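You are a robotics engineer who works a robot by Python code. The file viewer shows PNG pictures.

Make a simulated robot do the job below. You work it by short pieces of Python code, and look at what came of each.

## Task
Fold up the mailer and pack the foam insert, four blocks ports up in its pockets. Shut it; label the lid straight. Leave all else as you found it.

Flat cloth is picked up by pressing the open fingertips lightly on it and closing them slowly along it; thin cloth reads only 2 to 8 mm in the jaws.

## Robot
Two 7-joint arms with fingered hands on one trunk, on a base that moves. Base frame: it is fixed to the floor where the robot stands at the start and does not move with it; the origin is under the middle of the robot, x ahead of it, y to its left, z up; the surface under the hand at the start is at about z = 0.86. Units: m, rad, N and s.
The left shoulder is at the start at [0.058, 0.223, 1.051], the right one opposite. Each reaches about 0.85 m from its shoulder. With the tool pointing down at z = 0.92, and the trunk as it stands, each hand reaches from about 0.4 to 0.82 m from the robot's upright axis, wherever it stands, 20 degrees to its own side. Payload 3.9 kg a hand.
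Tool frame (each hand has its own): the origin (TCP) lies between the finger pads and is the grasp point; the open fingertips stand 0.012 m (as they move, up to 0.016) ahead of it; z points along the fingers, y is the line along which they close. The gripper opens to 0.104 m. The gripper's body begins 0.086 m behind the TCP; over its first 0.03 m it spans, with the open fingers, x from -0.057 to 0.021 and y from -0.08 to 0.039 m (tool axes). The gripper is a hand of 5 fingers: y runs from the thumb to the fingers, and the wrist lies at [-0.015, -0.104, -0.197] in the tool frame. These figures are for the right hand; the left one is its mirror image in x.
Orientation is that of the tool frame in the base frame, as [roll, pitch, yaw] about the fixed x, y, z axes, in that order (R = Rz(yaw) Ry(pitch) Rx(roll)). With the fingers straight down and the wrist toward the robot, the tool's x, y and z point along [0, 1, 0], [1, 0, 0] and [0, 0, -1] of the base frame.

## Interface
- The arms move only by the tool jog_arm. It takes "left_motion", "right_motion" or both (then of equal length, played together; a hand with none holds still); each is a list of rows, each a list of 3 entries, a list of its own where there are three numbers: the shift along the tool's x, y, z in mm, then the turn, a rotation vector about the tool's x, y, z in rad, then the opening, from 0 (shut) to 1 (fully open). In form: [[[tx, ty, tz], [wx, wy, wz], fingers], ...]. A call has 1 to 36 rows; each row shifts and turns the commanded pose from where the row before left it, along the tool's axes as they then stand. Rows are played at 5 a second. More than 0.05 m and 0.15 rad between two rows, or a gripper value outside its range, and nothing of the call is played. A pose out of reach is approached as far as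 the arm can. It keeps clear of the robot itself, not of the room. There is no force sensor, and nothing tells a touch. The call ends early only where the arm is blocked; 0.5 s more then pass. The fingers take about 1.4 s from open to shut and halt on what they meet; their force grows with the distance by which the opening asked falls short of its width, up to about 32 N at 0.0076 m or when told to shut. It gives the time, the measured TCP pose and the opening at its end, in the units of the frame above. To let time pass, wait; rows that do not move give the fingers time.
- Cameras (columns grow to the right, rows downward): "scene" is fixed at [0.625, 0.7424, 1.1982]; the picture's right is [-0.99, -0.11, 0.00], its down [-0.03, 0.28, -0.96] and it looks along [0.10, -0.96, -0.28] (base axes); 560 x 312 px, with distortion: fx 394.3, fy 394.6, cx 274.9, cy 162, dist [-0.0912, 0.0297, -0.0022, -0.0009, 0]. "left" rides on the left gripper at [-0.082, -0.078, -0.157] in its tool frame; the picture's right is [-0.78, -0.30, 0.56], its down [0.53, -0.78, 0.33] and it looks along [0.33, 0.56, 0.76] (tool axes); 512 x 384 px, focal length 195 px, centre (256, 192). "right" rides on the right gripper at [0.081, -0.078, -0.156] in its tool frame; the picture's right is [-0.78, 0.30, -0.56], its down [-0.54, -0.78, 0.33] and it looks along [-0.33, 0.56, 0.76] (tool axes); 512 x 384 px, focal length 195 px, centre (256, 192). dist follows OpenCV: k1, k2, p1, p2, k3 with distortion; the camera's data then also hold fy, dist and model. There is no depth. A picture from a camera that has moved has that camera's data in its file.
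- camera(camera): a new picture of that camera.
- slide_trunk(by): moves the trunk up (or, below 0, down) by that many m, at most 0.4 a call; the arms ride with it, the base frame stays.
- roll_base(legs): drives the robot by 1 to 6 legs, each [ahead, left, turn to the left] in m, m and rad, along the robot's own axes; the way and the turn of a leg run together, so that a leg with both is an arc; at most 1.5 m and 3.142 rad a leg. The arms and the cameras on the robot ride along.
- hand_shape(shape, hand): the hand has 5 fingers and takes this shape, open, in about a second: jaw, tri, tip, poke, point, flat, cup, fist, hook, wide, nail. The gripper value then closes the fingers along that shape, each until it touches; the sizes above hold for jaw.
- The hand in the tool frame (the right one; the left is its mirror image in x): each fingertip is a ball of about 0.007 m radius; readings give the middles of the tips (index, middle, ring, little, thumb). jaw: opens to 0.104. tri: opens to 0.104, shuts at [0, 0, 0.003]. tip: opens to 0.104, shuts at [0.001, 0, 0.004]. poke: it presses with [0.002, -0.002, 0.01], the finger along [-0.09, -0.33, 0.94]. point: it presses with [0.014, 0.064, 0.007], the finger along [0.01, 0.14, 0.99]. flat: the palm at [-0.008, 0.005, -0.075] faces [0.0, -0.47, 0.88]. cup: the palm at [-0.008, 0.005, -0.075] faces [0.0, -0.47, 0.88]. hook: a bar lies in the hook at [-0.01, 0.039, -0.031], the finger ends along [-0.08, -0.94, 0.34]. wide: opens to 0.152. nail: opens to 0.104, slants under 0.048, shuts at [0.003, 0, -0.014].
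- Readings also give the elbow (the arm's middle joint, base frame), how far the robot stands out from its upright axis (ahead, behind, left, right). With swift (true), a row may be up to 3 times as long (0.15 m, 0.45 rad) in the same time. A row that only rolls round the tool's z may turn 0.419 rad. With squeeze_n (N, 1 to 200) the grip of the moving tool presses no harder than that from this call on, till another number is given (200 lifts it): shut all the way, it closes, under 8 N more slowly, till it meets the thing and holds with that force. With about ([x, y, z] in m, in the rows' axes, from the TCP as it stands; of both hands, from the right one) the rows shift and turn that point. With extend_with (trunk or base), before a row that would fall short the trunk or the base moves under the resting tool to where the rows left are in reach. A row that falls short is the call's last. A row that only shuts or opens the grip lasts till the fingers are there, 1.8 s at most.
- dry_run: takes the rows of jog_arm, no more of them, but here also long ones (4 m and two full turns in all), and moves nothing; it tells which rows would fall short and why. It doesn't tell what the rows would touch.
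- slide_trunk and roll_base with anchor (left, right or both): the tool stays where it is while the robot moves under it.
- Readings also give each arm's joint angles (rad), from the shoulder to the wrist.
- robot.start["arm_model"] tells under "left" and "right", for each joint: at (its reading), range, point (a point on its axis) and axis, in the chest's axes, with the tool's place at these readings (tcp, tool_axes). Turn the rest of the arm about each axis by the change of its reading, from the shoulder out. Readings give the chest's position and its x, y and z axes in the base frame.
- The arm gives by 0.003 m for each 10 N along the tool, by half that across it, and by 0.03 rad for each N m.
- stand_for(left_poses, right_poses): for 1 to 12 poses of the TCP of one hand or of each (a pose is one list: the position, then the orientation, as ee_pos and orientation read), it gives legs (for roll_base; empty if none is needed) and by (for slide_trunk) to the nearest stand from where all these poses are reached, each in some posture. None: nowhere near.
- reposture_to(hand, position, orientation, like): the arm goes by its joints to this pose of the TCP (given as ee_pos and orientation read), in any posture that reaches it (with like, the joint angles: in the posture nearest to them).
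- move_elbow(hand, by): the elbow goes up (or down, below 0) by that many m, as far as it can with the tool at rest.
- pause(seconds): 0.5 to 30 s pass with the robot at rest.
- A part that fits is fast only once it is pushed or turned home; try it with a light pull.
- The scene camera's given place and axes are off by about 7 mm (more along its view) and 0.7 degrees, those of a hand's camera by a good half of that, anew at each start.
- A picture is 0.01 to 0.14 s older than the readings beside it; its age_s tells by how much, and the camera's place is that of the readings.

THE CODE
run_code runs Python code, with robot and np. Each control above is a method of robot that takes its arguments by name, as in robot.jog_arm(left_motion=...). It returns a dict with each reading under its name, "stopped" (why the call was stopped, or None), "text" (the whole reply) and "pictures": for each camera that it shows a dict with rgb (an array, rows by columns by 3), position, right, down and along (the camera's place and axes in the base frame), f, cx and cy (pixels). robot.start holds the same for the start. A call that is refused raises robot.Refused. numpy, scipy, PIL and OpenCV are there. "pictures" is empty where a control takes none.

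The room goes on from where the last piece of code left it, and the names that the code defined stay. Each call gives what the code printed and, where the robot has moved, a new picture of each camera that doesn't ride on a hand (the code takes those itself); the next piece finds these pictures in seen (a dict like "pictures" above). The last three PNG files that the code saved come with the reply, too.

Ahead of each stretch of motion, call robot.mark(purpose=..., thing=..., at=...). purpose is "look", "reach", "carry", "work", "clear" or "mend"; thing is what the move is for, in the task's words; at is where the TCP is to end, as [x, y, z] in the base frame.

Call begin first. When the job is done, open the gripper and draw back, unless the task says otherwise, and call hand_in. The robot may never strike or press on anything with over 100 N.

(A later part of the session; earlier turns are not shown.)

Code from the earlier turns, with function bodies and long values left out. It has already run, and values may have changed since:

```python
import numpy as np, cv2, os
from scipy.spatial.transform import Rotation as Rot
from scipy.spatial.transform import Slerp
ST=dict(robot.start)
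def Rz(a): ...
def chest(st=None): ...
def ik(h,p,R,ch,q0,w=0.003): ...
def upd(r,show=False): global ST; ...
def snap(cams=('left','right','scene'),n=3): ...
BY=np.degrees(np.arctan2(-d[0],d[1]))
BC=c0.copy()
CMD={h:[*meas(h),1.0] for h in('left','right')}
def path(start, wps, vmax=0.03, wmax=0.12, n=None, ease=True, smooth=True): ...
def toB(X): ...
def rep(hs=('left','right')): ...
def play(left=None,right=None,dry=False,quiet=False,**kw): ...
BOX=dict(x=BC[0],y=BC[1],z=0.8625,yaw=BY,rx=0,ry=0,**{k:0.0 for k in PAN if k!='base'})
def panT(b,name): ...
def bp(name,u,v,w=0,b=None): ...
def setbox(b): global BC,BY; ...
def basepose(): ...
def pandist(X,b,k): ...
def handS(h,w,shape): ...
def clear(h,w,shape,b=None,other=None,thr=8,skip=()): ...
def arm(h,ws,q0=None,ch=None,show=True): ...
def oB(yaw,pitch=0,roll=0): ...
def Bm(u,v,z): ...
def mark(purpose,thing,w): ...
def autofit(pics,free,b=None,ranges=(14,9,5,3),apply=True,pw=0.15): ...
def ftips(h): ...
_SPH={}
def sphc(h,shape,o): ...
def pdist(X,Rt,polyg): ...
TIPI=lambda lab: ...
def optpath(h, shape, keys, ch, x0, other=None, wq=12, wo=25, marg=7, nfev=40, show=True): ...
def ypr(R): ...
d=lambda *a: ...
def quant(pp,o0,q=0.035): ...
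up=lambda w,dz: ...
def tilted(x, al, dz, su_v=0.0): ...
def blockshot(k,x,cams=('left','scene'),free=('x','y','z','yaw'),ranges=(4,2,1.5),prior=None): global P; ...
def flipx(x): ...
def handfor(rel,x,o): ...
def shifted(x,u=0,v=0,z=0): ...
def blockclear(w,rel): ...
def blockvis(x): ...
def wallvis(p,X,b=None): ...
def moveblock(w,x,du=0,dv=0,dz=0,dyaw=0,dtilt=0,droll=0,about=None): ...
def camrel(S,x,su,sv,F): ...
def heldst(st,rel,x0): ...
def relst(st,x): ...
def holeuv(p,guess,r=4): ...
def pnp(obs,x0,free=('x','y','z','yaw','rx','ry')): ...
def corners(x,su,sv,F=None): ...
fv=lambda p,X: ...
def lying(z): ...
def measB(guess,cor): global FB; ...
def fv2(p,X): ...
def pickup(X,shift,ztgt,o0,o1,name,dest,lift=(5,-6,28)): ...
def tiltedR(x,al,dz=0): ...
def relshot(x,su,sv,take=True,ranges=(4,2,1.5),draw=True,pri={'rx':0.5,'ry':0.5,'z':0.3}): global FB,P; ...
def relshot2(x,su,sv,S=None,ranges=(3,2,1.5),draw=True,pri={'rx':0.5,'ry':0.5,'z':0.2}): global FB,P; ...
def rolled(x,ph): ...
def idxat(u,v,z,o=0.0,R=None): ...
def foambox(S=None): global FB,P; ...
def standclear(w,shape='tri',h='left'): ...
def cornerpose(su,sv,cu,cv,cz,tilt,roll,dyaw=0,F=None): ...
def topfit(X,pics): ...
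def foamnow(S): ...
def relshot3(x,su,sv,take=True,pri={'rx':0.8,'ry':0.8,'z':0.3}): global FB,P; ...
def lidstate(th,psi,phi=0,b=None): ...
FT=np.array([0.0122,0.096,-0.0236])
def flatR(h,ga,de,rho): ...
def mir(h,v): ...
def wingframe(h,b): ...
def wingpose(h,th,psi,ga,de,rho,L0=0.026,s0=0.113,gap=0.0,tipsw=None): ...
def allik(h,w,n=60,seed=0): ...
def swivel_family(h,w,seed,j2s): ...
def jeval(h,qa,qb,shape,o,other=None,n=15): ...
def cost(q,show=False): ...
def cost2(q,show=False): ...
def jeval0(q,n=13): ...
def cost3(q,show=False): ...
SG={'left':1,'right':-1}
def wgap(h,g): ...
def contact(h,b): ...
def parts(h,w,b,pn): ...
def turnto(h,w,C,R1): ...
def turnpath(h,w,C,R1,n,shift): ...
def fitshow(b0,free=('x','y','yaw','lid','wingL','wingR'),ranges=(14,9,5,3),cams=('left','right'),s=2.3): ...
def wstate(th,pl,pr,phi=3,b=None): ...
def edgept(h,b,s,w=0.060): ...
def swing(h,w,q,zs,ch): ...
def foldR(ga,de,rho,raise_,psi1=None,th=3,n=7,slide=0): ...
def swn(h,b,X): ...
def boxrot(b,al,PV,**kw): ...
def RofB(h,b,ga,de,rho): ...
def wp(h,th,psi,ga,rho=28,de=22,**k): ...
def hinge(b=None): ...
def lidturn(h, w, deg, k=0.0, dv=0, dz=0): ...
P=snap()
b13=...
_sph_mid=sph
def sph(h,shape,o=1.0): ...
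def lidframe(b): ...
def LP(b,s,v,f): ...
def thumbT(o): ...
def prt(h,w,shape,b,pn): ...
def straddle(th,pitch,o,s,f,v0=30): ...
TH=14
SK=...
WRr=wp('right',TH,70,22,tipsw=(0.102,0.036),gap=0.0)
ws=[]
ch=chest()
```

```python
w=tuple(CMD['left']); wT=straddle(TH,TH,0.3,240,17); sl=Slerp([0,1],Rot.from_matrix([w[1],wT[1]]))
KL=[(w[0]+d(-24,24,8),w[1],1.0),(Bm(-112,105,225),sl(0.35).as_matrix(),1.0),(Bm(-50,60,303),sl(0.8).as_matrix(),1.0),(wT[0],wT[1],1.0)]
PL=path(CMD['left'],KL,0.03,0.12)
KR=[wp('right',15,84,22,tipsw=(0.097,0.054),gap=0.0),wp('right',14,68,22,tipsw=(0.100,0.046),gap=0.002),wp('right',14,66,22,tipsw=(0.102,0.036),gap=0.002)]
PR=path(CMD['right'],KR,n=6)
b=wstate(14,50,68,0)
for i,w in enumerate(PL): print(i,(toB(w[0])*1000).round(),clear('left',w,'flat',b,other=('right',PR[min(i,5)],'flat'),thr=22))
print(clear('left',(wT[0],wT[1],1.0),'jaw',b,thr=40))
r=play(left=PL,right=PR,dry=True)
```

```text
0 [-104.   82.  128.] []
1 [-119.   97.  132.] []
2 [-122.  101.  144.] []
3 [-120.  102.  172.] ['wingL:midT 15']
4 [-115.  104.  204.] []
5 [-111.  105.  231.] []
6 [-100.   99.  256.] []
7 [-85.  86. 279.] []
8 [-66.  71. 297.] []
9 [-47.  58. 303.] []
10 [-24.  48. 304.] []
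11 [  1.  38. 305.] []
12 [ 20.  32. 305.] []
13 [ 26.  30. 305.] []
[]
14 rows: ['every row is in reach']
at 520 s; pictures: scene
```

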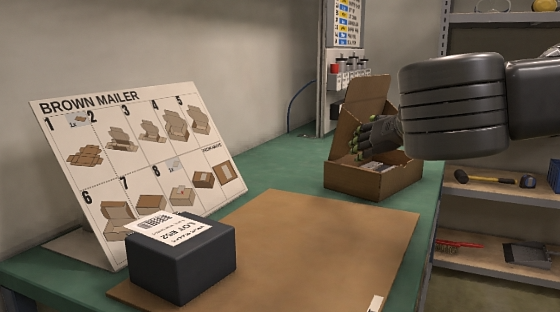

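```python
mark('reach','tuck flap of the lid',PL[-1])
play(left=PL,right=PR)
upd(robot.hand_shape(shape='jaw',hand='left')); CMD['left'][2]=1.0
P=snap(); b14=fitshow(wstate(12,50,66,0),free=('x','y','yaw','lid','wingL','wingR'),ranges=(20,14,9,5,3))
print(swn('right',b14,ftips('right'))[[0,1,4]].tolist()); rep()
```

```text
left tcpB [ 27.   30.1 306.5] err [1.2 0.1 1.4] rot [0.2 0.2 0.3] open 0.0 | idx [114.6  18.7 353.1] thumb [ 69.7 -10.9 365. ] | tool [-0.0118, 0.0961, -0.0245] [-0.0412, 0.0551, -0.0468] elb [0.4224, 0.1486, 1.3329]
right tcpB [ -68.7 -106.4  144.3] err [ 0.5 -1.8 -0.1] rot [-0.2  0.2 -0.1] open 0.0956 | idx [  25.4 -134.5  160.3] thumb [ -10.5 -129.7  199.6] | tool [0.0112, 0.0956, -0.0251] [0.0401, 0.0564, -0.0469] elb [-0.1021, -0.4074, 1.2455]
{'x': 0.4732, 'y': -0.2672, 'yaw': -38.0, 'lid': 9.4, 'wingL': 55.7, 'wingR': 65.1} n 374 med 0.58 centre n,e [ 0.5351 -0.0948]
box shift u,v [-1.9  0.2] theta 8.1
[[98.1, 46.4, 8.1], [75.5, 47.6, 21.1], [142.4, 71.7, -7.9]]
left tcpB [ 26.7  29.7 307. ] err [ 0.9 -0.3  1.9] rot [0.2 0.1 0.5] open 0.0982 | idx [ 84.8  24.4 319.5] thumb [-24.8  19.7 291.2] | tool [-0.0057, 0.0594, 0.0018] [-0.0096, -0.0538, 0.003] elb [0.4237, 0.1491, 1.3318]
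right tcpB [ -68.6 -106.6  144.4] err [ 0.6 -2.  -0. ] rot [-0.2  0.2 -0.1] open 0.0956 | idx [  25.3 -133.5  159.9] thumb [ -10.4 -129.9  199.7] | tool [0.0115, 0.0953, -0.0238] [0.0401, 0.0564, -0.0469] elb [-0.1021, -0.4074, 1.2455]
at 525 s; pictures: scene, r.png, l.png
```

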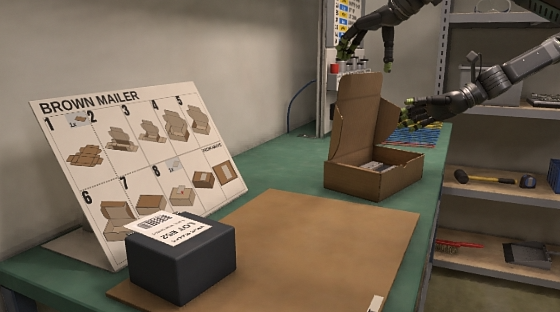

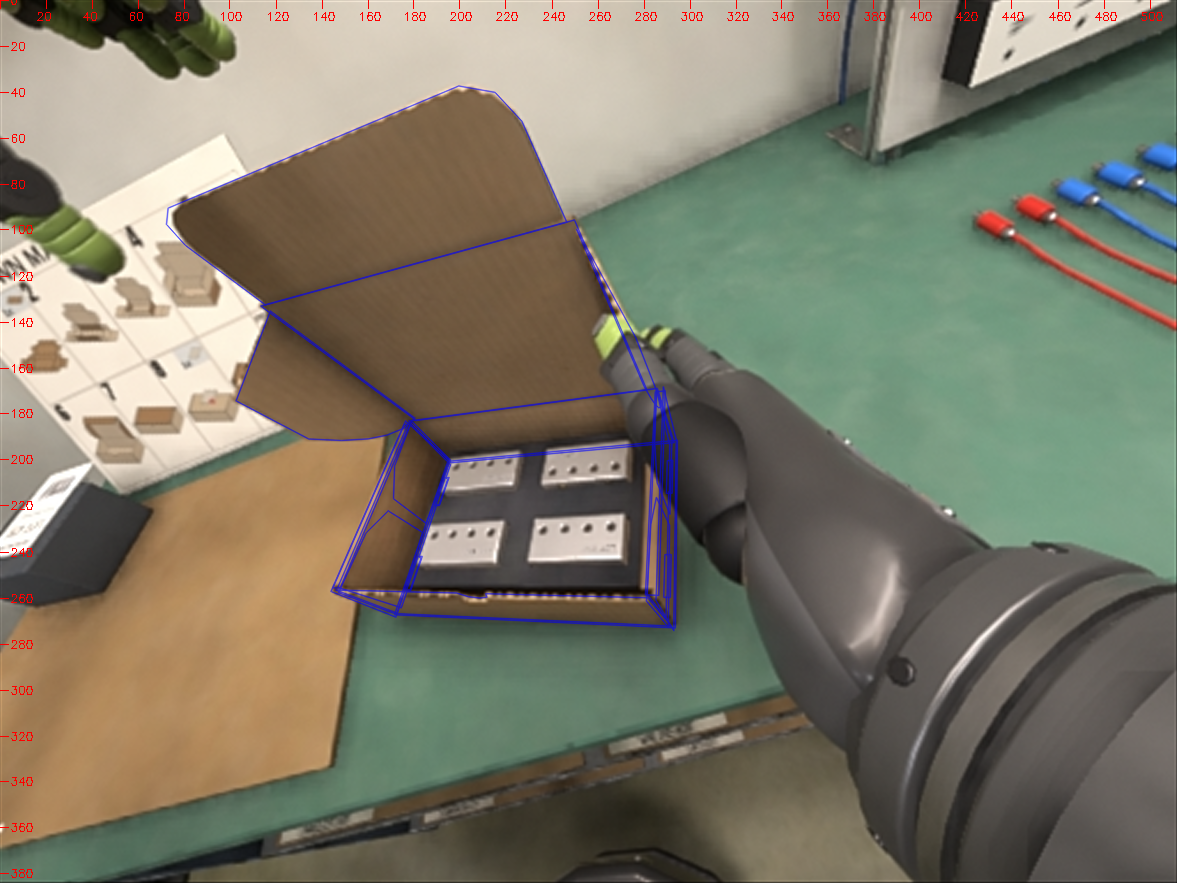

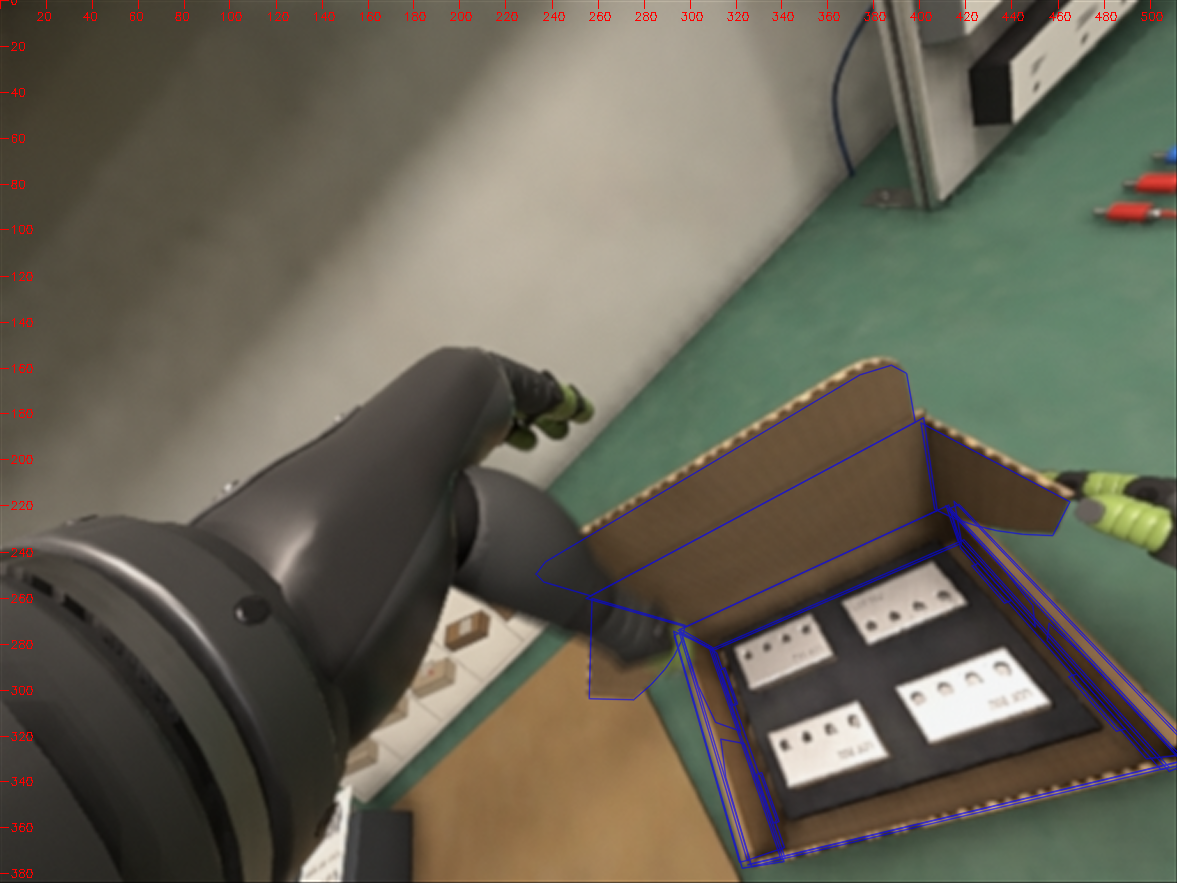

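```python
setbox({k:b14[k] for k in('x','y','yaw')})
SK=[(7.5,11,0.7,212,43,0),(7.5,10,0.45,180,28,0),(7.5,13,0.25,156,15,0),(8,20,0.14,150,10.5,0),(9,31,0.1,149,9.3,1),(10.5,46,0.1,148,9.3,13),(12,62,0.1,146.5,9.3,28),(13,78,0.1,145,9.3,43)]
ws=[]
for th,pitch,o,s,f,phi in SK:
    w=straddle(th,pitch,o,s,f,28); ws.append(w); b=wstate(th,56,65,phi)
    print(pitch,(toB(w[0])*1000).round(),'tuck',prt('left',w,'jaw',b,'tuck'),'lid',min(prt('left',w,'jaw',b,'lid').items(),key=lambda x:x[1]),clear('left',w,'jaw',b,other=('right',CMD['right'],'flat'),thr=30,skip=('tuck','lid')))
PL=quant(path(CMD['left'],ws[:4],0.02,0.1),1.0); PL2=quant(path(ws[3],ws[4:],0.02,0.11),0.14)
print(len(PL),len(PL2),[round(w[2],2) for w in PL+PL2])
r=play(left=PL+PL2,dry=True); assert 'every row' in r['text']
mark('work','tuck flap of the lid',PL2[-1])
play(left=PL+PL2); rep(['right'])
print(ST['left_fingertips'],ST['left_joint angles'])
P=snap(); b15=fitshow(wstate(13,56,65,43),free=('x','y','yaw','lid','wingL','wingR','tuck'),ranges=(20,14,9,5,3))
```

```text
11 [ 51.  28. 284.] tuck {'idx': 37, 'mid': 37, 'ring': 38, 'lit': 40, 'th': 33, 'palm': 76} lid ('th', 67) []
10 [ 57.  28. 251.] tuck {'idx': 26, 'mid': 26, 'ring': 26, 'lit': 25, 'th': 18, 'palm': 43} lid ('th', 32) []
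13 [ 63.  28. 228.] tuck {'idx': 18, 'mid': 18, 'ring': 18, 'lit': 18, 'th': 5, 'palm': 20} lid ('th', 7) []
20 [ 60.  28. 223.] tuck {'idx': 10, 'mid': 10, 'ring': 10, 'lit': 7, 'th': 1, 'palm': 14} lid ('th', 1) []
31 [ 56.  28. 223.] tuck {'idx': 2, 'mid': 2, 'ring': 0, 'lit': -1, 'th': 0, 'palm': 17} lid ('th', 0) []
46 [ 49.  28. 223.] tuck {'idx': 1, 'mid': 1, 'ring': 1, 'lit': -2, 'th': 0, 'palm': 19} lid ('th', 0) []
62 [ 43.  28. 222.] tuck {'idx': 2, 'mid': 2, 'ring': 2, 'lit': -1, 'th': 0, 'palm': 20} lid ('th', 0) []
78 [ 37.  28. 221.] tuck {'idx': 3, 'mid': 3, 'ring': 2, 'lit': 0, 'th': 0, 'palm': 21} lid ('th', 0) []
8 12 [0.95, 0.81, 0.67, 0.53, 0.39, 0.25, 0.25, 0.14, 0.14, 0.14, 0.1, 0.1, 0.1, 0.1, 0.1, 0.1, 0.1, 0.1, 0.1, 0.1]
20 rows: ['every row is in reach']
left tcpB [ 36.4  28.3 224. ] err [-0.3  0.3  3.1] rot [0.6 0.4 0.1] open 0.0093 | idx [ 42.2  22.  233.2] thumb [ 36.6  29.3 211.6] | tool [-0.0063, 0.0103, 0.0036] [0.001, -0.0121, 0.0029] elb [0.4619, 0.1387, 1.1402]
right tcpB [ -68.  -106.4  144.8] err [ 0.2 -2.2  0.4] rot [-0.2  0.2 -0. ] open 0.0 | idx [  26.3 -135.6  161.6] thumb [  -9.9 -130.1  200. ] | tool [0.0117, 0.096, -0.0259] [0.0401, 0.0564, -0.0469] elb [-0.1034, -0.4082, 1.2489]
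[[-0.0063, 0.0103, 0.0036], [0.0116, 0.0107, 0.0036], [0.0284, 0.0066, -0.0001], [0.0431, 0.0128, -0.0112], [0.001, -0.0121, 0.0029]] [1.522, -0.019, -1.955, 1.525, -0.545, -1.548, 2.005]
{'x': 0.4811, 'y': -0.2717, 'yaw': -34.9, 'lid': 17.1, 'wingL': 59.7, 'wingR': 61.2, 'tuck': 38.9} n 193 med 0.44 centre n,e [ 0.5441 -0.0965]
box shift u,v [9.1 1.3] theta 15.8
at 531 s; pictures: scene, r.png, l.png
```

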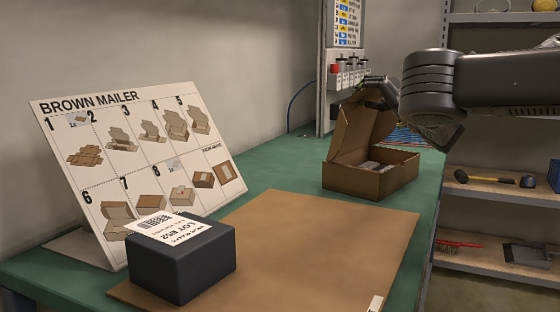

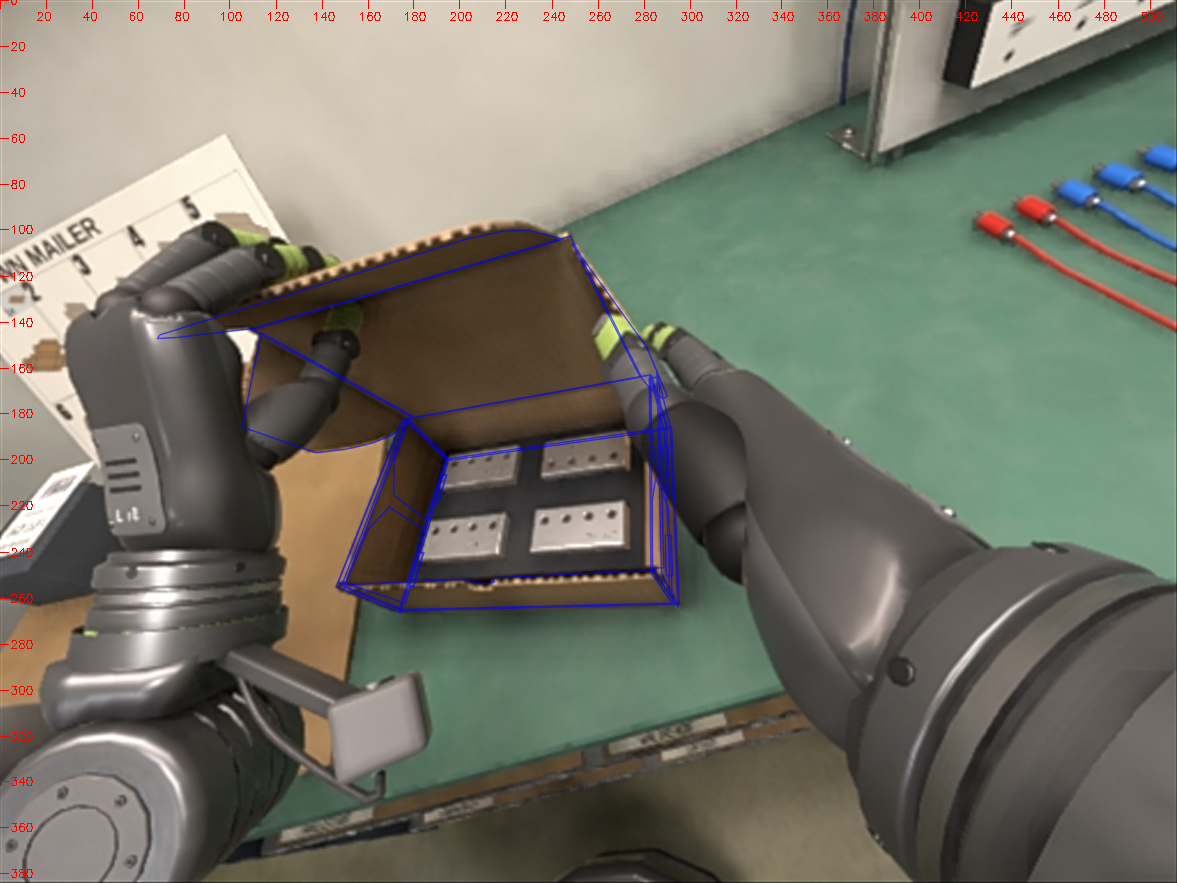

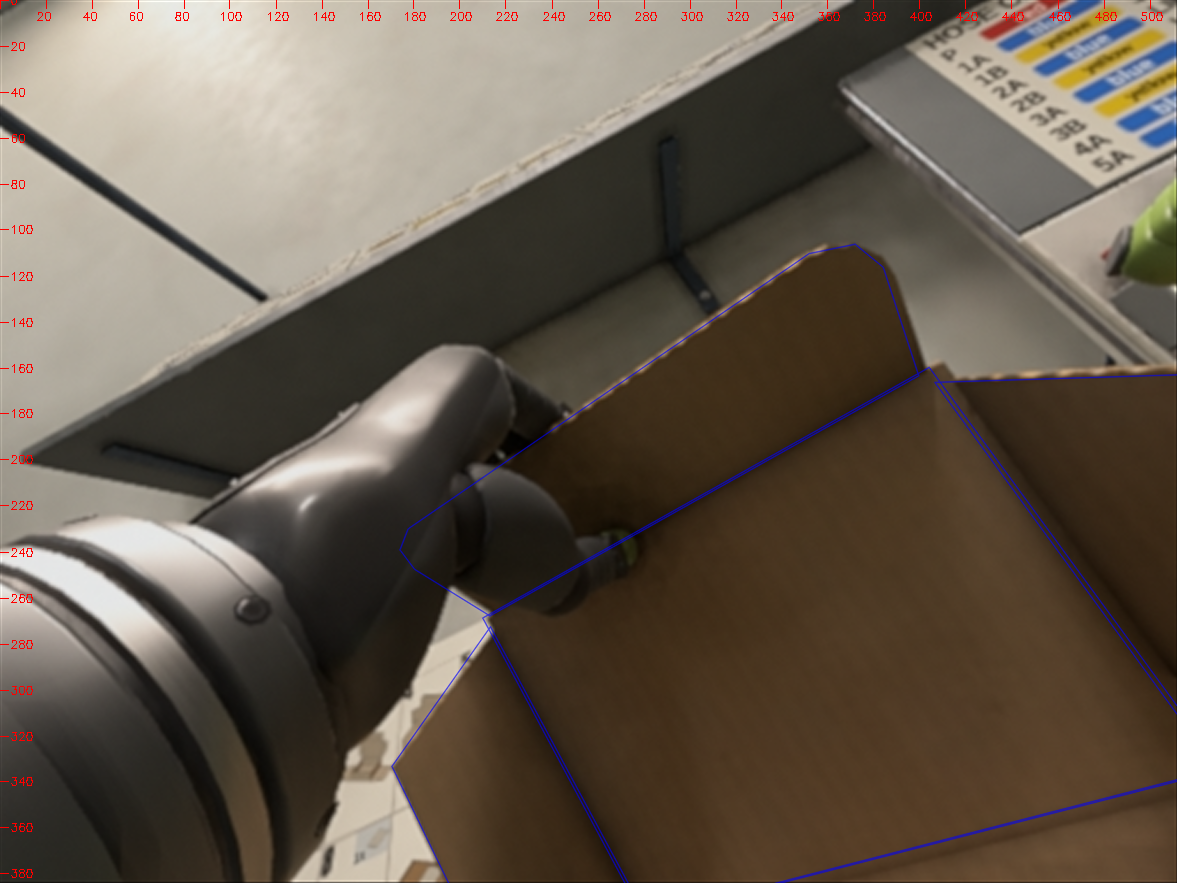

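```python
setbox({k:b15[k] for k in('x','y','yaw')}); ch=chest()
_,rJ,labJ=sphc('left','jaw',0.5); labJ=np.array(labJ)
notTip=np.array([not(l in('idxT','midT','thT')) for l in labJ]); 
iD=[i for i,l in enumerate(labJ) if l in('idx','mid')]; 
far=notTip.copy()
for nm in('idx','mid'):
    j=[i for i,l in enumerate(labJ) if l==nm]; far[j[:3]]=False
j=[i for i,l in enumerate(labJ) if l=='th']; far[j[:2]]=False
def rng(x,a,b): return max(0,a-x)+max(0,x-b)
def vfn(X,p,R,o,ti,k):
    b=k['b']; O,es,ew,en=k['wf']; t=(X[ti['thT']]-O)*1000; O2,ls,lv,lf=k['lf']; i=(X[ti['idxT']]-O2)*1000
    res=[2*(t@en-9.25),0.6*rng(t@ew,34,42),0.5*rng(t@es,98,112),2*(i@lf+8.25),0.6*rng(i@lv,72,88),0.5*rng(i@ls,105,132),30*(o-k['o'])]
    for pn in('lid','wingL'):
        dd=pdist(X[far],*k['Rt'][pn])[0]-rJ[far]*1000; res+=list(np.maximum(0,4-dd))
    y=ypr(R); res+=[0.03*(y[0]+35),0.03*(y[1]-k['pitch'])]
    return res
keys=[]
for th in(9,20,32,44,54):
    b=wstate(th,93,93,32); keys.append(dict(name=f'th{th}',b=b,pan=['lid','wingL'],obst=['tuck','stripL','sideL'],fn=vfn,wf=wingframe('left',b),lf=lidframe(b),o=0.45,pitch=0.6*th))
x0=[]
for k in keys:
    R=oB(-35,k['pitch'],0); R=Rot.from_rotvec(Rz(BY)@np.array([1,0,0])*np.radians(-25)).as_matrix()@R
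    c=LP(k['b'],115,102,15); q,ep,er=ik('left',c,R,ch,np.array([1.7,0.3,-1.6,1.5,1.3,-1.0,1.0])); x0.append(np.r_[q,0.45])
print(np.round(x0[0],2),ypr(R).round(),(R[:,2]@Rz(BY)).round(2))
VW,VX=optpath('left','jaw',keys,ch,x0,wq=6,wo=60,marg=8,nfev=40)
for k,w in zip(keys,VW):
    X,r,lab=handS('left',w,'jaw'); ti=TIPI(lab); O2,ls,lv,lf=k['lf']
    print(k['name'],'thumb swn',swn('left',k['b'],X[ti['thT']]),'idx',((X[ti['idxT']]-O2)@np.array([ls,lv,lf]).T*1000).round(),'mid',((X[ti['midT']]-O2)@np.array([ls,lv,lf]).T*1000).round(),'z',(w[1][:,2]@Rz(BY)).round(2),prt('left',w,'jaw',k['b'],'tuck'))
```

```text
[ 1.45  0.35 -1.32  1.27  1.58 -0.69  0.18  0.45] [-38.  47. -20.] [ 0.44 -0.64 -0.64]
th9 ypr [-33.  22. -12.] o 0.45 idx [ 68.  82. 182.] q [ 1.4  0.4 -1.3  1.4  1.2 -0.7  0.5] ['lid:idxT 0', 'wingL:th -0']
th20 ypr [-37.  27. -11.] o 0.45 idx [ 46.  80. 179.] q [ 1.4  0.4 -1.3  1.5  1.1 -0.6  0.5] ['lid:idxT 0', 'wingL:th -0']
th32 ypr [-40.  32.  -9.] o 0.45 idx [ 22.  79. 173.] q [ 1.3  0.5 -1.3  1.6  1.  -0.5  0.5] ['lid:idxT 0', 'wingL:th -0']
th44 ypr [-43.  35.  -6.] o 0.45 idx [  6.  77. 155.] q [ 1.2  0.5 -1.3  1.7  0.9 -0.4  0.5] ['lid:idxT -0', 'wingL:th -0']
th54 ypr [-44.  35.  -3.] o 0.45 idx [ -2.  76. 137.] q [ 1.2  0.5 -1.3  1.7  0.8 -0.4  0.5] ['lid:idxT 0', 'wingL:th -0']
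cost 2.6
th9 thumb swn [[99.  42.   9.3]] idx [114.  82.  -8.] mid [108.  96. -17.] z [ 0.2  -0.37 -0.91] {'idx': 9, 'mid': 15, 'ring': 28, 'lit': 42, 'th': 36, 'palm': 8}
th20 thumb swn [[104.7  42.1   9.3]] idx [115.  80.  -8.] mid [108.  93. -16.] z [ 0.26 -0.4  -0.88] {'idx': 13, 'mid': 20, 'ring': 32, 'lit': 45, 'th': 33, 'palm': 16}
th32 thumb swn [[111.9  42.    9.2]] idx [118.  79.  -8.] mid [110.  92. -16.] z [ 0.32 -0.44 -0.84] {'idx': 17, 'mid': 25, 'ring': 36, 'lit': 48, 'th': 34, 'palm': 25}
th44 thumb swn [[112.1  41.3   9.3]] idx [113.  77.  -8.] mid [103.  90. -15.] z [ 0.36 -0.45 -0.81] {'idx': 23, 'mid': 30, 'ring': 41, 'lit': 54, 'th': 33, 'palm': 29}
th54 thumb swn [[112.1  39.6   9.2]] idx [105.  76.  -8.] mid [ 94.  88. -14.] z [ 0.38 -0.43 -0.82] {'idx': 29, 'mid': 36, 'ring': 47, 'lit': 60, 'th': 30, 'palm': 33}
at 531 s; pictures: none, as the robot has not moved
```

```python
def tuckframe(b):
    R,_=panT(b,'tuck'); return bp('tuck',295.5,0,-1.25,b),R[:,0],R[:,1],R[:,2]
wF=straddle(12,90,0.1,144.5,9.3,27)
print('fold',prt('left',wF,'jaw',wstate(12,57,62,56),'tuck'),clear('left',wF,'jaw',wstate(12,57,62,56),other=('right',CMD['right'],'flat'),thr=45,skip=('tuck','lid')))
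br=wstate(9,57,62,30); C0,et,ev,en_=tuckframe(br)
VPRE=(VW[0][0]+d(5,46,6),VW[0][1],0.45)
Rm=Slerp([0,1],Rot.from_matrix([oB(0,42),VPRE[1]]))
KE=[(C0+et*0.010+ev*0.028+en_*0.001,oB(0,68),0.22),(C0+et*0.045+ev*0.036+en_*0.002,oB(0,52),0.38),(C0+et*0.084+ev*0.065+en_*0.002,oB(-4,42),0.45),(Bm(12,138,268),Rm(0.6).as_matrix(),0.45),(VPRE[0]+d(-2,6,32),Rm(0.95).as_matrix(),0.45),VPRE]
PF=path(CMD['left'],[wF],n=3); PE=quant(path(wF,KE,0.026,0.12),0.1)
for w in PE:
    print((toB(w[0])*1000).round(),round(w[2],2),[min(prt('left',w,'jaw',wstate(9,57,62,ph),'tuck').items(),key=lambda x:x[1]) for ph in(22,30,38)],clear('left',w,'jaw',br,other=('right',CMD['right'],'flat'),thr=14,skip=('tuck',)))
print('entry')
for s in(0.25,0.5,0.75):
    w=(VPRE[0]+(VW[0][0]-VPRE[0])*s,VPRE[1],0.45); print(s,clear('left',w,'jaw',br,thr=10))
r=play(left=PF+PE,dry=True); arm('left',PF+PE+VW);
```

```text
fold {'idx': 4, 'mid': 4, 'ring': 3, 'lit': 2, 'th': 0, 'palm': 23} ['front:wrist 44', 'wingL:litT 44']
[ 38.  27. 221.] 0.1 [('idx', -6), ('idx', -8), ('idx', -8)] ['lid:th 6']
[ 42.  27. 221.] 0.1 [('idx', -8), ('idx', -8), ('idx', -8)] ['lid:th 3']
[ 45.  28. 221.] 0.15 [('idx', -8), ('ring', -8), ('lit', -6)] ['lid:th 2']
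[ 47.  28. 222.] 0.19 [('idx', -8), ('lit', -6), ('idx', -1)] ['lid:th 2']
[ 47.  28. 224.] 0.23 [('lit', -6), ('ring', -1), ('lit', 4)] ['lid:th 5']
[ 39.  30. 233.] 0.3 [('lit', 1), ('lit', 8), ('th', 11)] []
[ 27.  34. 247.] 0.37 [('lit', 3), ('lit', 12), ('th', 13)] []
[ 15.  46. 264.] 0.41 [('idx', 11), ('th', 19), ('th', 11)] []
[  2.  63. 280.] 0.45 [('idx', 19), ('idx', 26), ('th', 18)] []
[ -5.  83. 279.] 0.45 [('idx', 16), ('idx', 22), ('th', 26)] []
[ -2. 110. 276.] 0.45 [('idx', 15), ('idx', 20), ('idx', 28)] []
[  7. 133. 271.] 0.45 [('idx', 21), ('idx', 26), ('idx', 32)] []
[ 20. 143. 262.] 0.45 [('idx', 26), ('idx', 30), ('idx', 35)] []
[ 37. 151. 240.] 0.45 [('idx', 31), ('idx', 33), ('idx', 35)] []
[ 48. 154. 215.] 0.45 [('idx', 30), ('idx', 30), ('idx', 30)] []
[ 50. 151. 196.] 0.45 [('idx', 28), ('idx', 28), ('idx', 28)] []
[ 51. 148. 183.] 0.45 [('idx', 29), ('idx', 29), ('idx', 29)] []
[ 51. 147. 179.] 0.45 [('idx', 28), ('idx', 28), ('idx', 28)] []
entry
0.25 ['lid:idxT 8', 'wingL:th 5']
0.5 ['lid:idxT 3', 'wingL:th -6']
0.75 ['lid:idxT 2', 'wingL:th -10']
21 rows: ['every row is in reach']
left [ 1.49 -0.05 -1.99  1.45 -0.62 -1.58  2.05] err 0.0 0.0 elbB [-252.  315.  272.] wrB [-179.   49.  146.]
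left [ 1.47 -0.09 -2.01  1.35 -0.67 -1.61  2.08] err 0.0 0.0 elbB [-252.  301.  263.] wrB [-163.   42.  132.]
left [ 1.59  0.01 -1.79  1.58 -0.17 -1.45  1.82] err 0.0 0.0 elbB [-250.  332.  308.] wrB [-184.   45.  240.]
left [ 1.75  0.3  -1.56  1.86  0.42 -1.25  1.5 ] err 0.0 0.0 elbB [-278.  424.  362.] wrB [-204.  130.  368.]
left [ 1.73  0.52 -1.57  1.57  1.14 -0.63  0.8 ] err 0.0 0.0 elbB [-312.  485.  352.] wrB [-107.  263.  370.]
left [ 1.59  0.47 -1.54  1.39  1.46 -0.55  0.37] err 0.0 0.0 elbB [-300.  472.  312.] wrB [-67. 278. 317.]
left [ 1.33  0.55 -1.44  1.7   0.82 -0.38  0.65] err 0.0 0.0 elbB [-325.  492.  239.] wrB [-139.  253.  239.]
left [ 1.28  0.55 -1.43  1.72  0.74 -0.38  0.64] err 0.0 0.0 elbB [-330.  492.  226.] wrB [-147.  251.  223.]
at 531 s; pictures: scene
```

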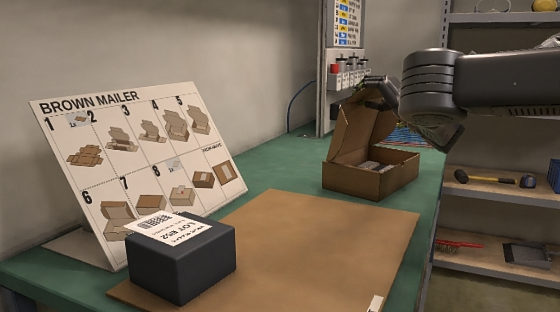

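```python
mark('work','tuck flap of the lid',wF); play(left=PF,quiet=True)
mark('reach','left lid wing and lid',PE[-1]); play(left=PE); rep(['right'])
P=snap(); b16=fitshow(wstate(9,57,62,30),free=('x','y','yaw','lid','wingL','wingR','tuck'),ranges=(20,14,9,5,3))
print(swn('right',b16,ftips('right'))[[0,1,4]].tolist(),swn('left',b16,ftips('left'))[[0,1,4]].tolist())
```

```text
left tcpB [ 51.2 148.2 180.7] err [0.3 0.9 1.7] rot [-0.   0.   0.5] open 0.0478 | idx [ 74.7 129.  188.7] thumb [ 25.9 160.3 166.7] | tool [-0.0053, 0.0306, 0.0046] [-0.0002, -0.0312, 0.003] elb [0.5014, 0.2799, 1.1259]
right tcpB [ -81.9 -103.5  144.5] err [ 0.8 -2.2  0.1] rot [-0.2  0.2 -0.1] open 0.0 | idx [   9.5 -134.6  157.7] thumb [ -25.3 -130.3  199.8] | tool [0.0103, 0.0946, -0.0214] [0.0401, 0.0564, -0.0469] elb [-0.1031, -0.4045, 1.2475]
{'x': 0.4814, 'y': -0.2711, 'yaw': -34.6, 'lid': 12.7, 'wingL': 54.3, 'wingR': 71.1, 'tuck': 23.6} n 360 med 0.31 centre n,e [ 0.5441 -0.0959]
box shift u,v [-0.2  0.6] theta 11.4
[[101.4, 56.5, 10.5], [80.9, 57.8, 25.0], [149.6, 79.3, -2.1]] [[118.6, -5.2, 29.6], [114.7, -3.4, 44.9], [106.7, 55.5, 24.8]]
at 537 s; pictures: scene, r.png, l.png
```

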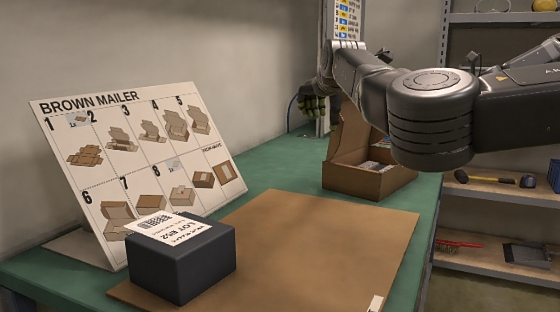

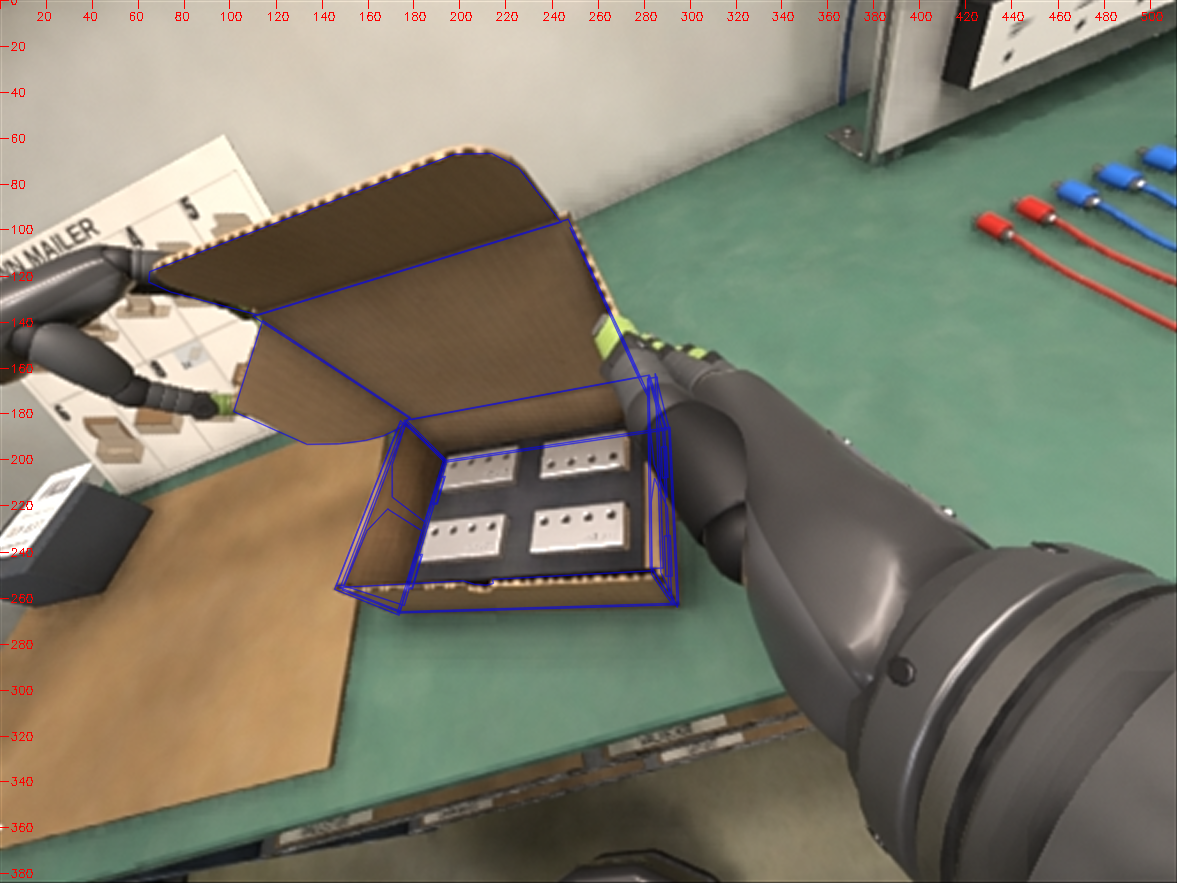

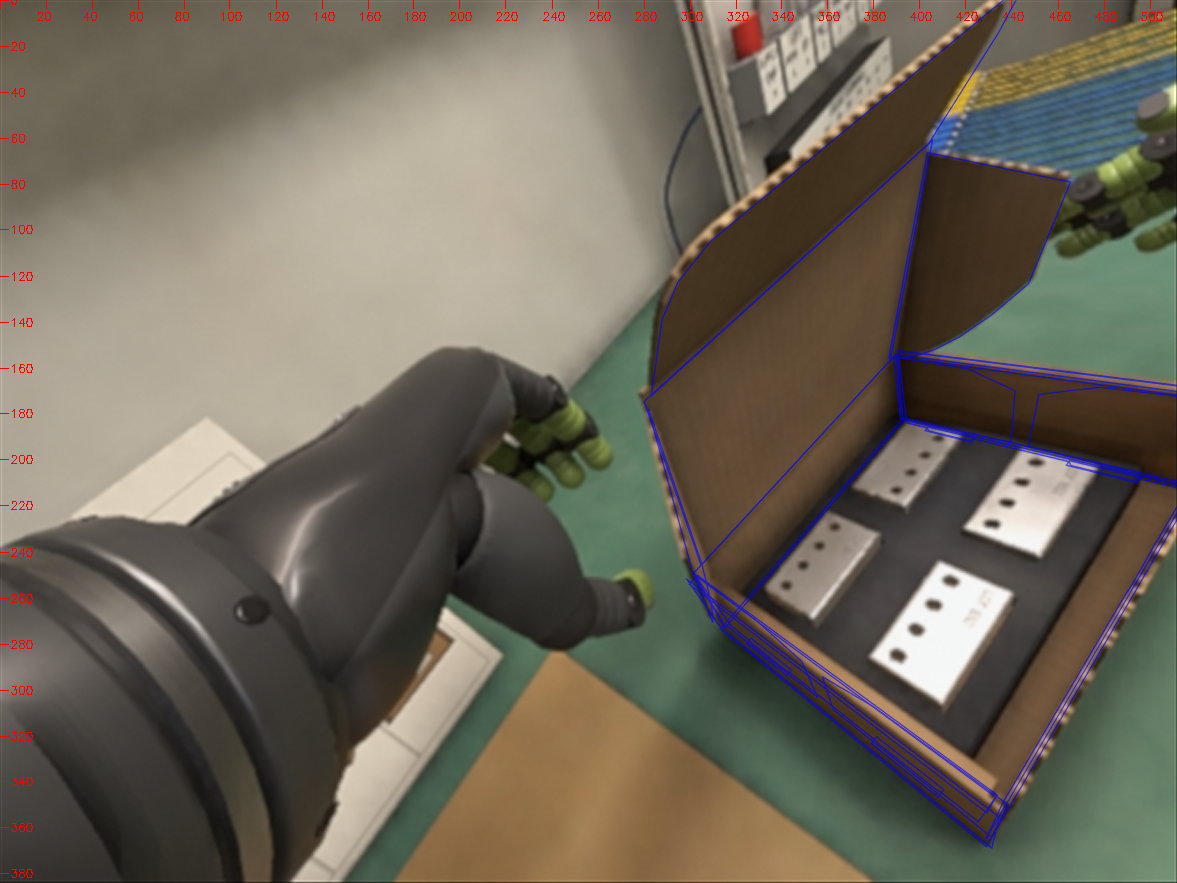

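```python
dB=np.array([b16['x']-BOX['x'],b16['y']-BOX['y'],0]); Q=Rz(b16['yaw']-BOX['yaw']); c0=BC.copy()
VW=[(c0+dB+Q@(w[0]-c0),Q@w[1],w[2]) for w in VW]
setbox({k:b16[k] for k in('x','y','yaw')})
VTH=[9,20,32,44,54]; _sl=Slerp(VTH,Rot.from_matrix([w[1] for w in VW]))
from scipy.interpolate import CubicSpline
_cs=CubicSpline(VTH,np.array([w[0] for w in VW]))
def vg(th,dv=-4): return (_cs(th)+d(0,dv,-1.5),_sl(np.clip(th,9,54)).as_matrix(),0.45)
w0_=tuple(CMD['left']); w1_=vg(9)
PL=[(w0_[0]+(w1_[0]-w0_[0])*s,w1_[1],0.45) for s in(0.05,0.2,0.42,0.68,0.9)]+[vg(t) for t in(10,14,19,24,28.5,32)]
KS=[(10,67,101,51,1),(8,66,102,42,1),(8,68,102,38,0),(8.5,77,102,38,-2),(9,88,102,38,-3.5),(10,94,102,38,-3.5)]+[(t,95,102,38,-3.5) for t in(14,19,24,28.5,32)]
PR=[wp('right',th,psi,22,tipsw=(s/1000,w/1000),gap=g/1000) for th,psi,s,w,g in KS]
for a,c,k in zip(PL,PR,KS): print(k[0],clear('left',a,'jaw',wstate(k[0],k[1],k[1],24),other=('right',c,'flat'),thr=8),clear('right',c,'flat',wstate(k[0],k[1],k[1],24),thr=12,skip=('wingR',)))
r=play(left=PL,right=PR,dry=True); assert 'every row' in r['text']
mark('work','lid and wings of the mailer',PL[-1])
play(left=PL,right=PR)
print(ST['left_fingertips'],ST['right_fingertips'][0])
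P=snap(); b17=fitshow(wstate(31,94,95,24),free=('x','y','yaw','lid','wingL','wingR','tuck'),ranges=(20,14,9,5,3))
print(swn('right',b17,ftips('right'))[[0,1,4]].tolist(),swn('left',b17,ftips('left'))[[0,1,4]].tolist())
```

```text
10 [] []
8 ['lid:idxT 8', 'wingL:idxT 7'] []
8 ['lid:idxT 2', 'wingL:idxT 3'] []
8.5 ['lid:idxT 1', 'wingL:th -1'] []
9 ['lid:idxT 1', 'tuck:idxP 5', 'wingL:th -3'] []
10 ['lid:idxT 0', 'tuck:palm 2', 'wingL:th -4'] []
14 ['lid:idxT 0', 'tuck:palm 4', 'wingL:th -3'] []
19 ['lid:idxT -0', 'tuck:palm 7', 'wingL:th -3'] []
24 ['lid:idxT -1', 'wingL:th -3'] []
28.5 ['lid:idxT -1', 'wingL:th -3'] []
32 ['lid:idxT -1', 'wingL:th -3'] []
11 rows: ['every row is in reach']
left tcpB [  5.2  99.2 160.5] err [1.2 3.4 3. ] rot [0.1 0.1 0.6] open 0.0478 | idx [ 25.8  77.7 174. ] thumb [-16.4 113.4 141.3] | tool [-0.0054, 0.032, 0.0047] [0.0001, -0.032, 0.003] elb [0.4945, 0.3015, 1.086]
right tcpB [-102.8  -83.5  117.7] err [ 0.3 -1.5 -0.9] rot [-0.1  0.  -0.4] open 0.0 | idx [  -7.4 -112.9  134.9] thumb [ -44.8 -107.3  173. ] | tool [0.012, 0.0972, -0.0262] [0.0401, 0.0564, -0.0469] elb [-0.1028, -0.4166, 1.2163]
[[-0.0054, 0.032, 0.0047], [0.0106, 0.0306, 0.0034], [0.0279, 0.0305, 0.0008], [0.0419, 0.0334, -0.0132], [0.0001, -0.032, 0.003]] [0.012, 0.0972, -0.0262]
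{'x': 0.4744, 'y': -0.2685, 'yaw': -32.9, 'lid': 28.1, 'wingL': 91.1, 'wingR': 93.6, 'tuck': 24.0} n 347 med 0.27 centre n,e [ 0.5367 -0.0957]
box shift u,v [-7.2 -1.8] theta 26.8
[[96.3, 42.5, 6.7], [72.9, 47.5, 17.4], [147.1, 59.0, 1.0]] [[113.7, -9.0, -28.7], [107.6, -16.4, -15.7], [103.1, 41.8, 9.2]]
at 539 s; pictures: scene, r.png, l.png
```

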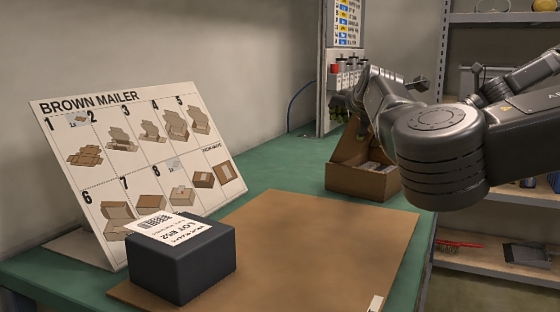

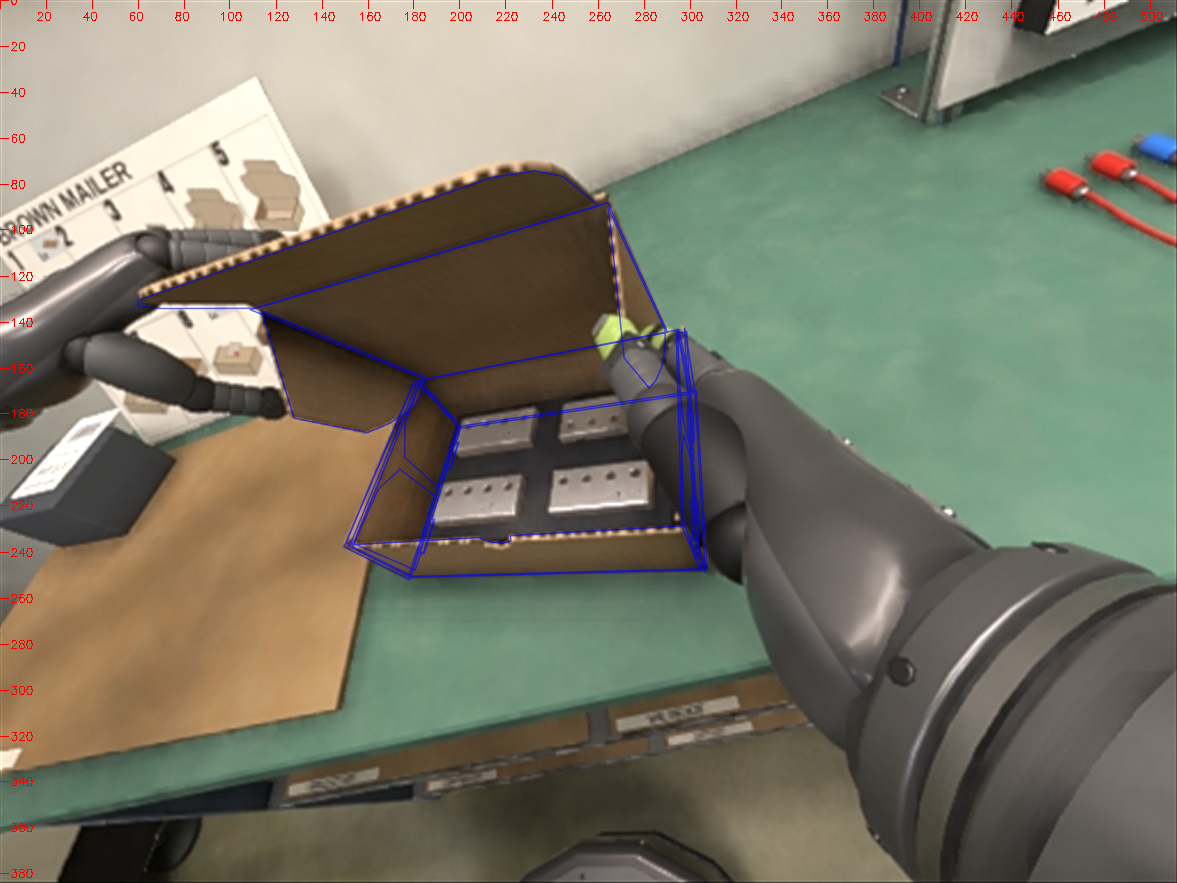

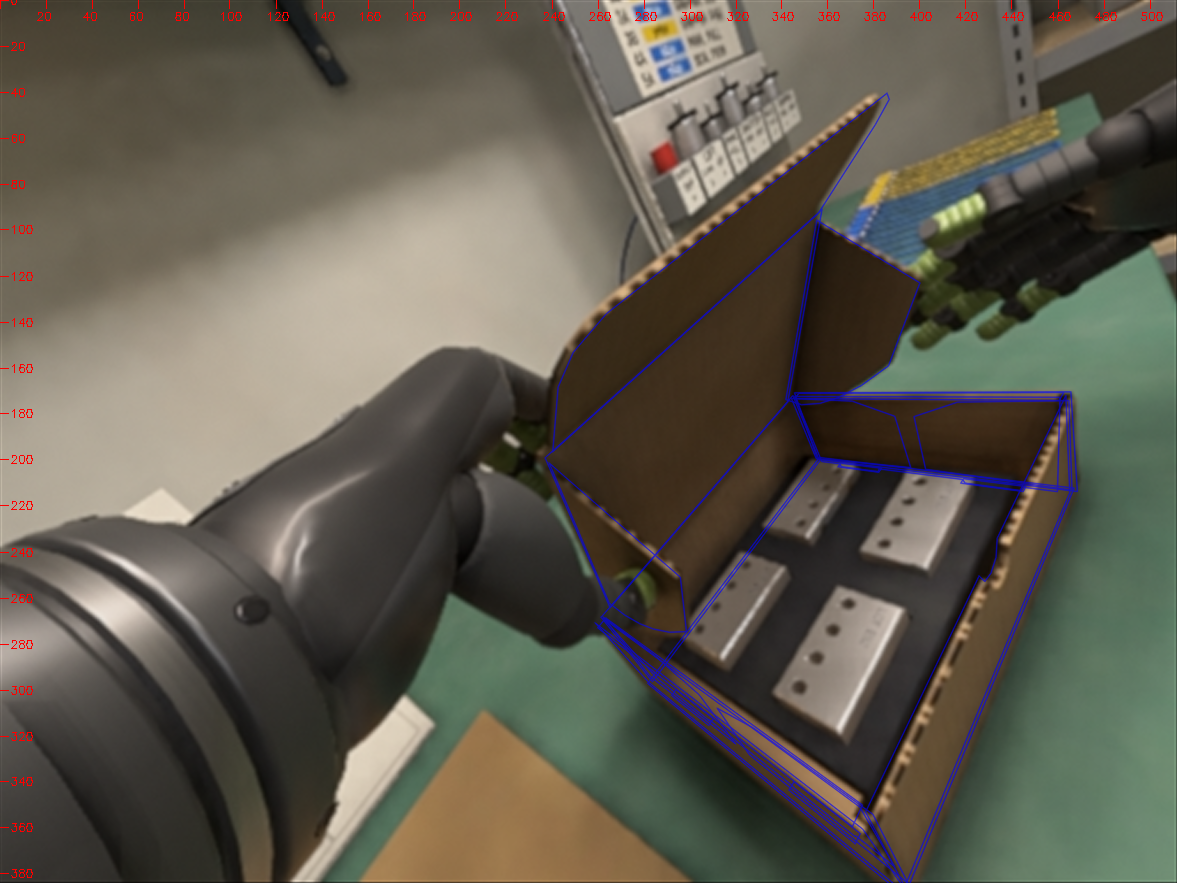

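```python
dB=np.array([b17['x']-BOX['x'],b17['y']-BOX['y'],0]); Q=Rz(b17['yaw']-BOX['yaw']); c0=BC.copy()
VW=[(c0+dB+Q@(w[0]-c0),Q@w[1],w[2]) for w in VW]
setbox({k:b17[k] for k in('x','y','yaw')})
_sl=Slerp(VTH,Rot.from_matrix([w[1] for w in VW])); _cs=CubicSpline(VTH,np.array([w[0] for w in VW]))
print('cmd vs plan',((CMD['left'][0]-vg(27)[0])@Rz(BY)*1000).round(1))
TS=(30,34,39,44,49,53,55)
PL=[up(vg(t,-3.5),-0.003) for t in TS]
PR=[wp('right',t-0.5,95,22,tipsw=((97+(t-30)*0.35)/1000,(41-(t-30)*0.15)/1000),gap=-0.003) for t in TS]
for a,c,t in zip(PL,PR,TS): b=wstate(t,92,94,24); print(t,(toB(a[0])*1000).round(),(toB(c[0]+c[1]@FT)*1000).round(),clear('left',a,'jaw',b,other=('right',c,'flat'),thr=12),clear('right',c,'flat',b,thr=12,skip=('wingR',)))
r=play(left=PL,right=PR,dry=True); assert 'every row' in r['text']
mark('work','lid and wings of the mailer',PL[-1])
play(left=PL,right=PR)
print(ST['left_fingertips'],ST['right_fingertips'][0])
P=snap(); b18=fitshow(wstate(53,92,94,24),free=('x','y','yaw','lid','wingL','wingR','tuck'),ranges=(20,14,9,5,3))
print(swn('right',b18,ftips('right'))[[0,1,4]].tolist(),swn('left',b18,ftips('left'))[[0,1,4]].tolist())
```

```text
cmd vs plan [ 1.6  1.2 -4.8]
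30 [  7.  96. 157.] [  -6. -109.  132.] ['lid:idxT -2', 'wingL:th -4'] []
34 [  1.  96. 152.] [ -10. -109.  128.] ['lid:idxT -2', 'wingL:th -4'] []
39 [ -6.  96. 144.] [ -16. -109.  122.] ['lid:idxT -3', 'wingL:th -4'] []
44 [-11.  96. 135.] [ -21. -109.  115.] ['lid:idxT -3', 'wingL:th -4'] ['sideR:ringT 10', 'stripR:ringT 11']
49 [-15.  95. 126.] [ -25. -109.  108.] ['lid:idxT -4', 'wingL:th -4'] ['sideR:ringT 7', 'stripR:ringT 8']
53 [-17.  95. 119.] [ -28. -109.  102.] ['lid:idxT -4', 'wingL:th -4'] ['tuck:th 12', 'earFR:midT 12', 'sideR:midT 5', 'stripR:midT 4', 'inR:midT 7']
55 [-18.  95. 116.] [ -30. -109.   99.] ['lid:idxT -3', 'wingL:th -4'] ['tuck:th 9', 'earFR:midT 8', 'sideR:midT 2', 'stripR:midT 1', 'inR:midT 4']
7 rows: ['every row is in reach']
left tcpB [-19.4  95.8 120.5] err [-1.   1.1  4.9] rot [-0.   0.1  0.2] open 0.0467 | idx [ -2.2  73.  135.5] thumb [-37.4 111.1  99.9] | tool [-0.0056, 0.0315, 0.0041] [-0.0001, -0.0312, 0.0034] elb [0.481, 0.3224, 1.0464]
right tcpB [-124.1  -84.5   80.8] err [ 0.4 -1.9 -2.4] rot [-0.1  0.1 -0.3] open 0.0959 | idx [ -29.3 -113.    96.5] thumb [ -66.  -108.2  136. ] | tool [0.0112, 0.0965, -0.0248] [0.0401, 0.0564, -0.0469] elb [-0.124, -0.4093, 1.1856]
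[[-0.0056, 0.0315, 0.0041], [0.0106, 0.0306, 0.0034], [0.0279, 0.0305, 0.0008], [0.0419, 0.0334, -0.0132], [-0.0001, -0.0312, 0.0034]] [0.0112, 0.0965, -0.0248]
{'x': 0.47, 'y': -0.2654, 'yaw': -31.6, 'lid': 53.3, 'wingL': 89.8, 'wingR': 88.1, 'tuck': 21.8} n 317 med 0.4 centre n,e [ 0.5315 -0.0942]
box shift u,v [-5.4  0.3] theta 52.0
[[99.8, 42.2, 4.3], [81.3, 56.1, 15.0], [153.0, 33.5, -1.0]] [[99.0, -8.1, -34.4], [90.1, -13.9, -22.1], [104.2, 41.2, 4.4]]
at 541 s; pictures: scene, r.png, l.png
```

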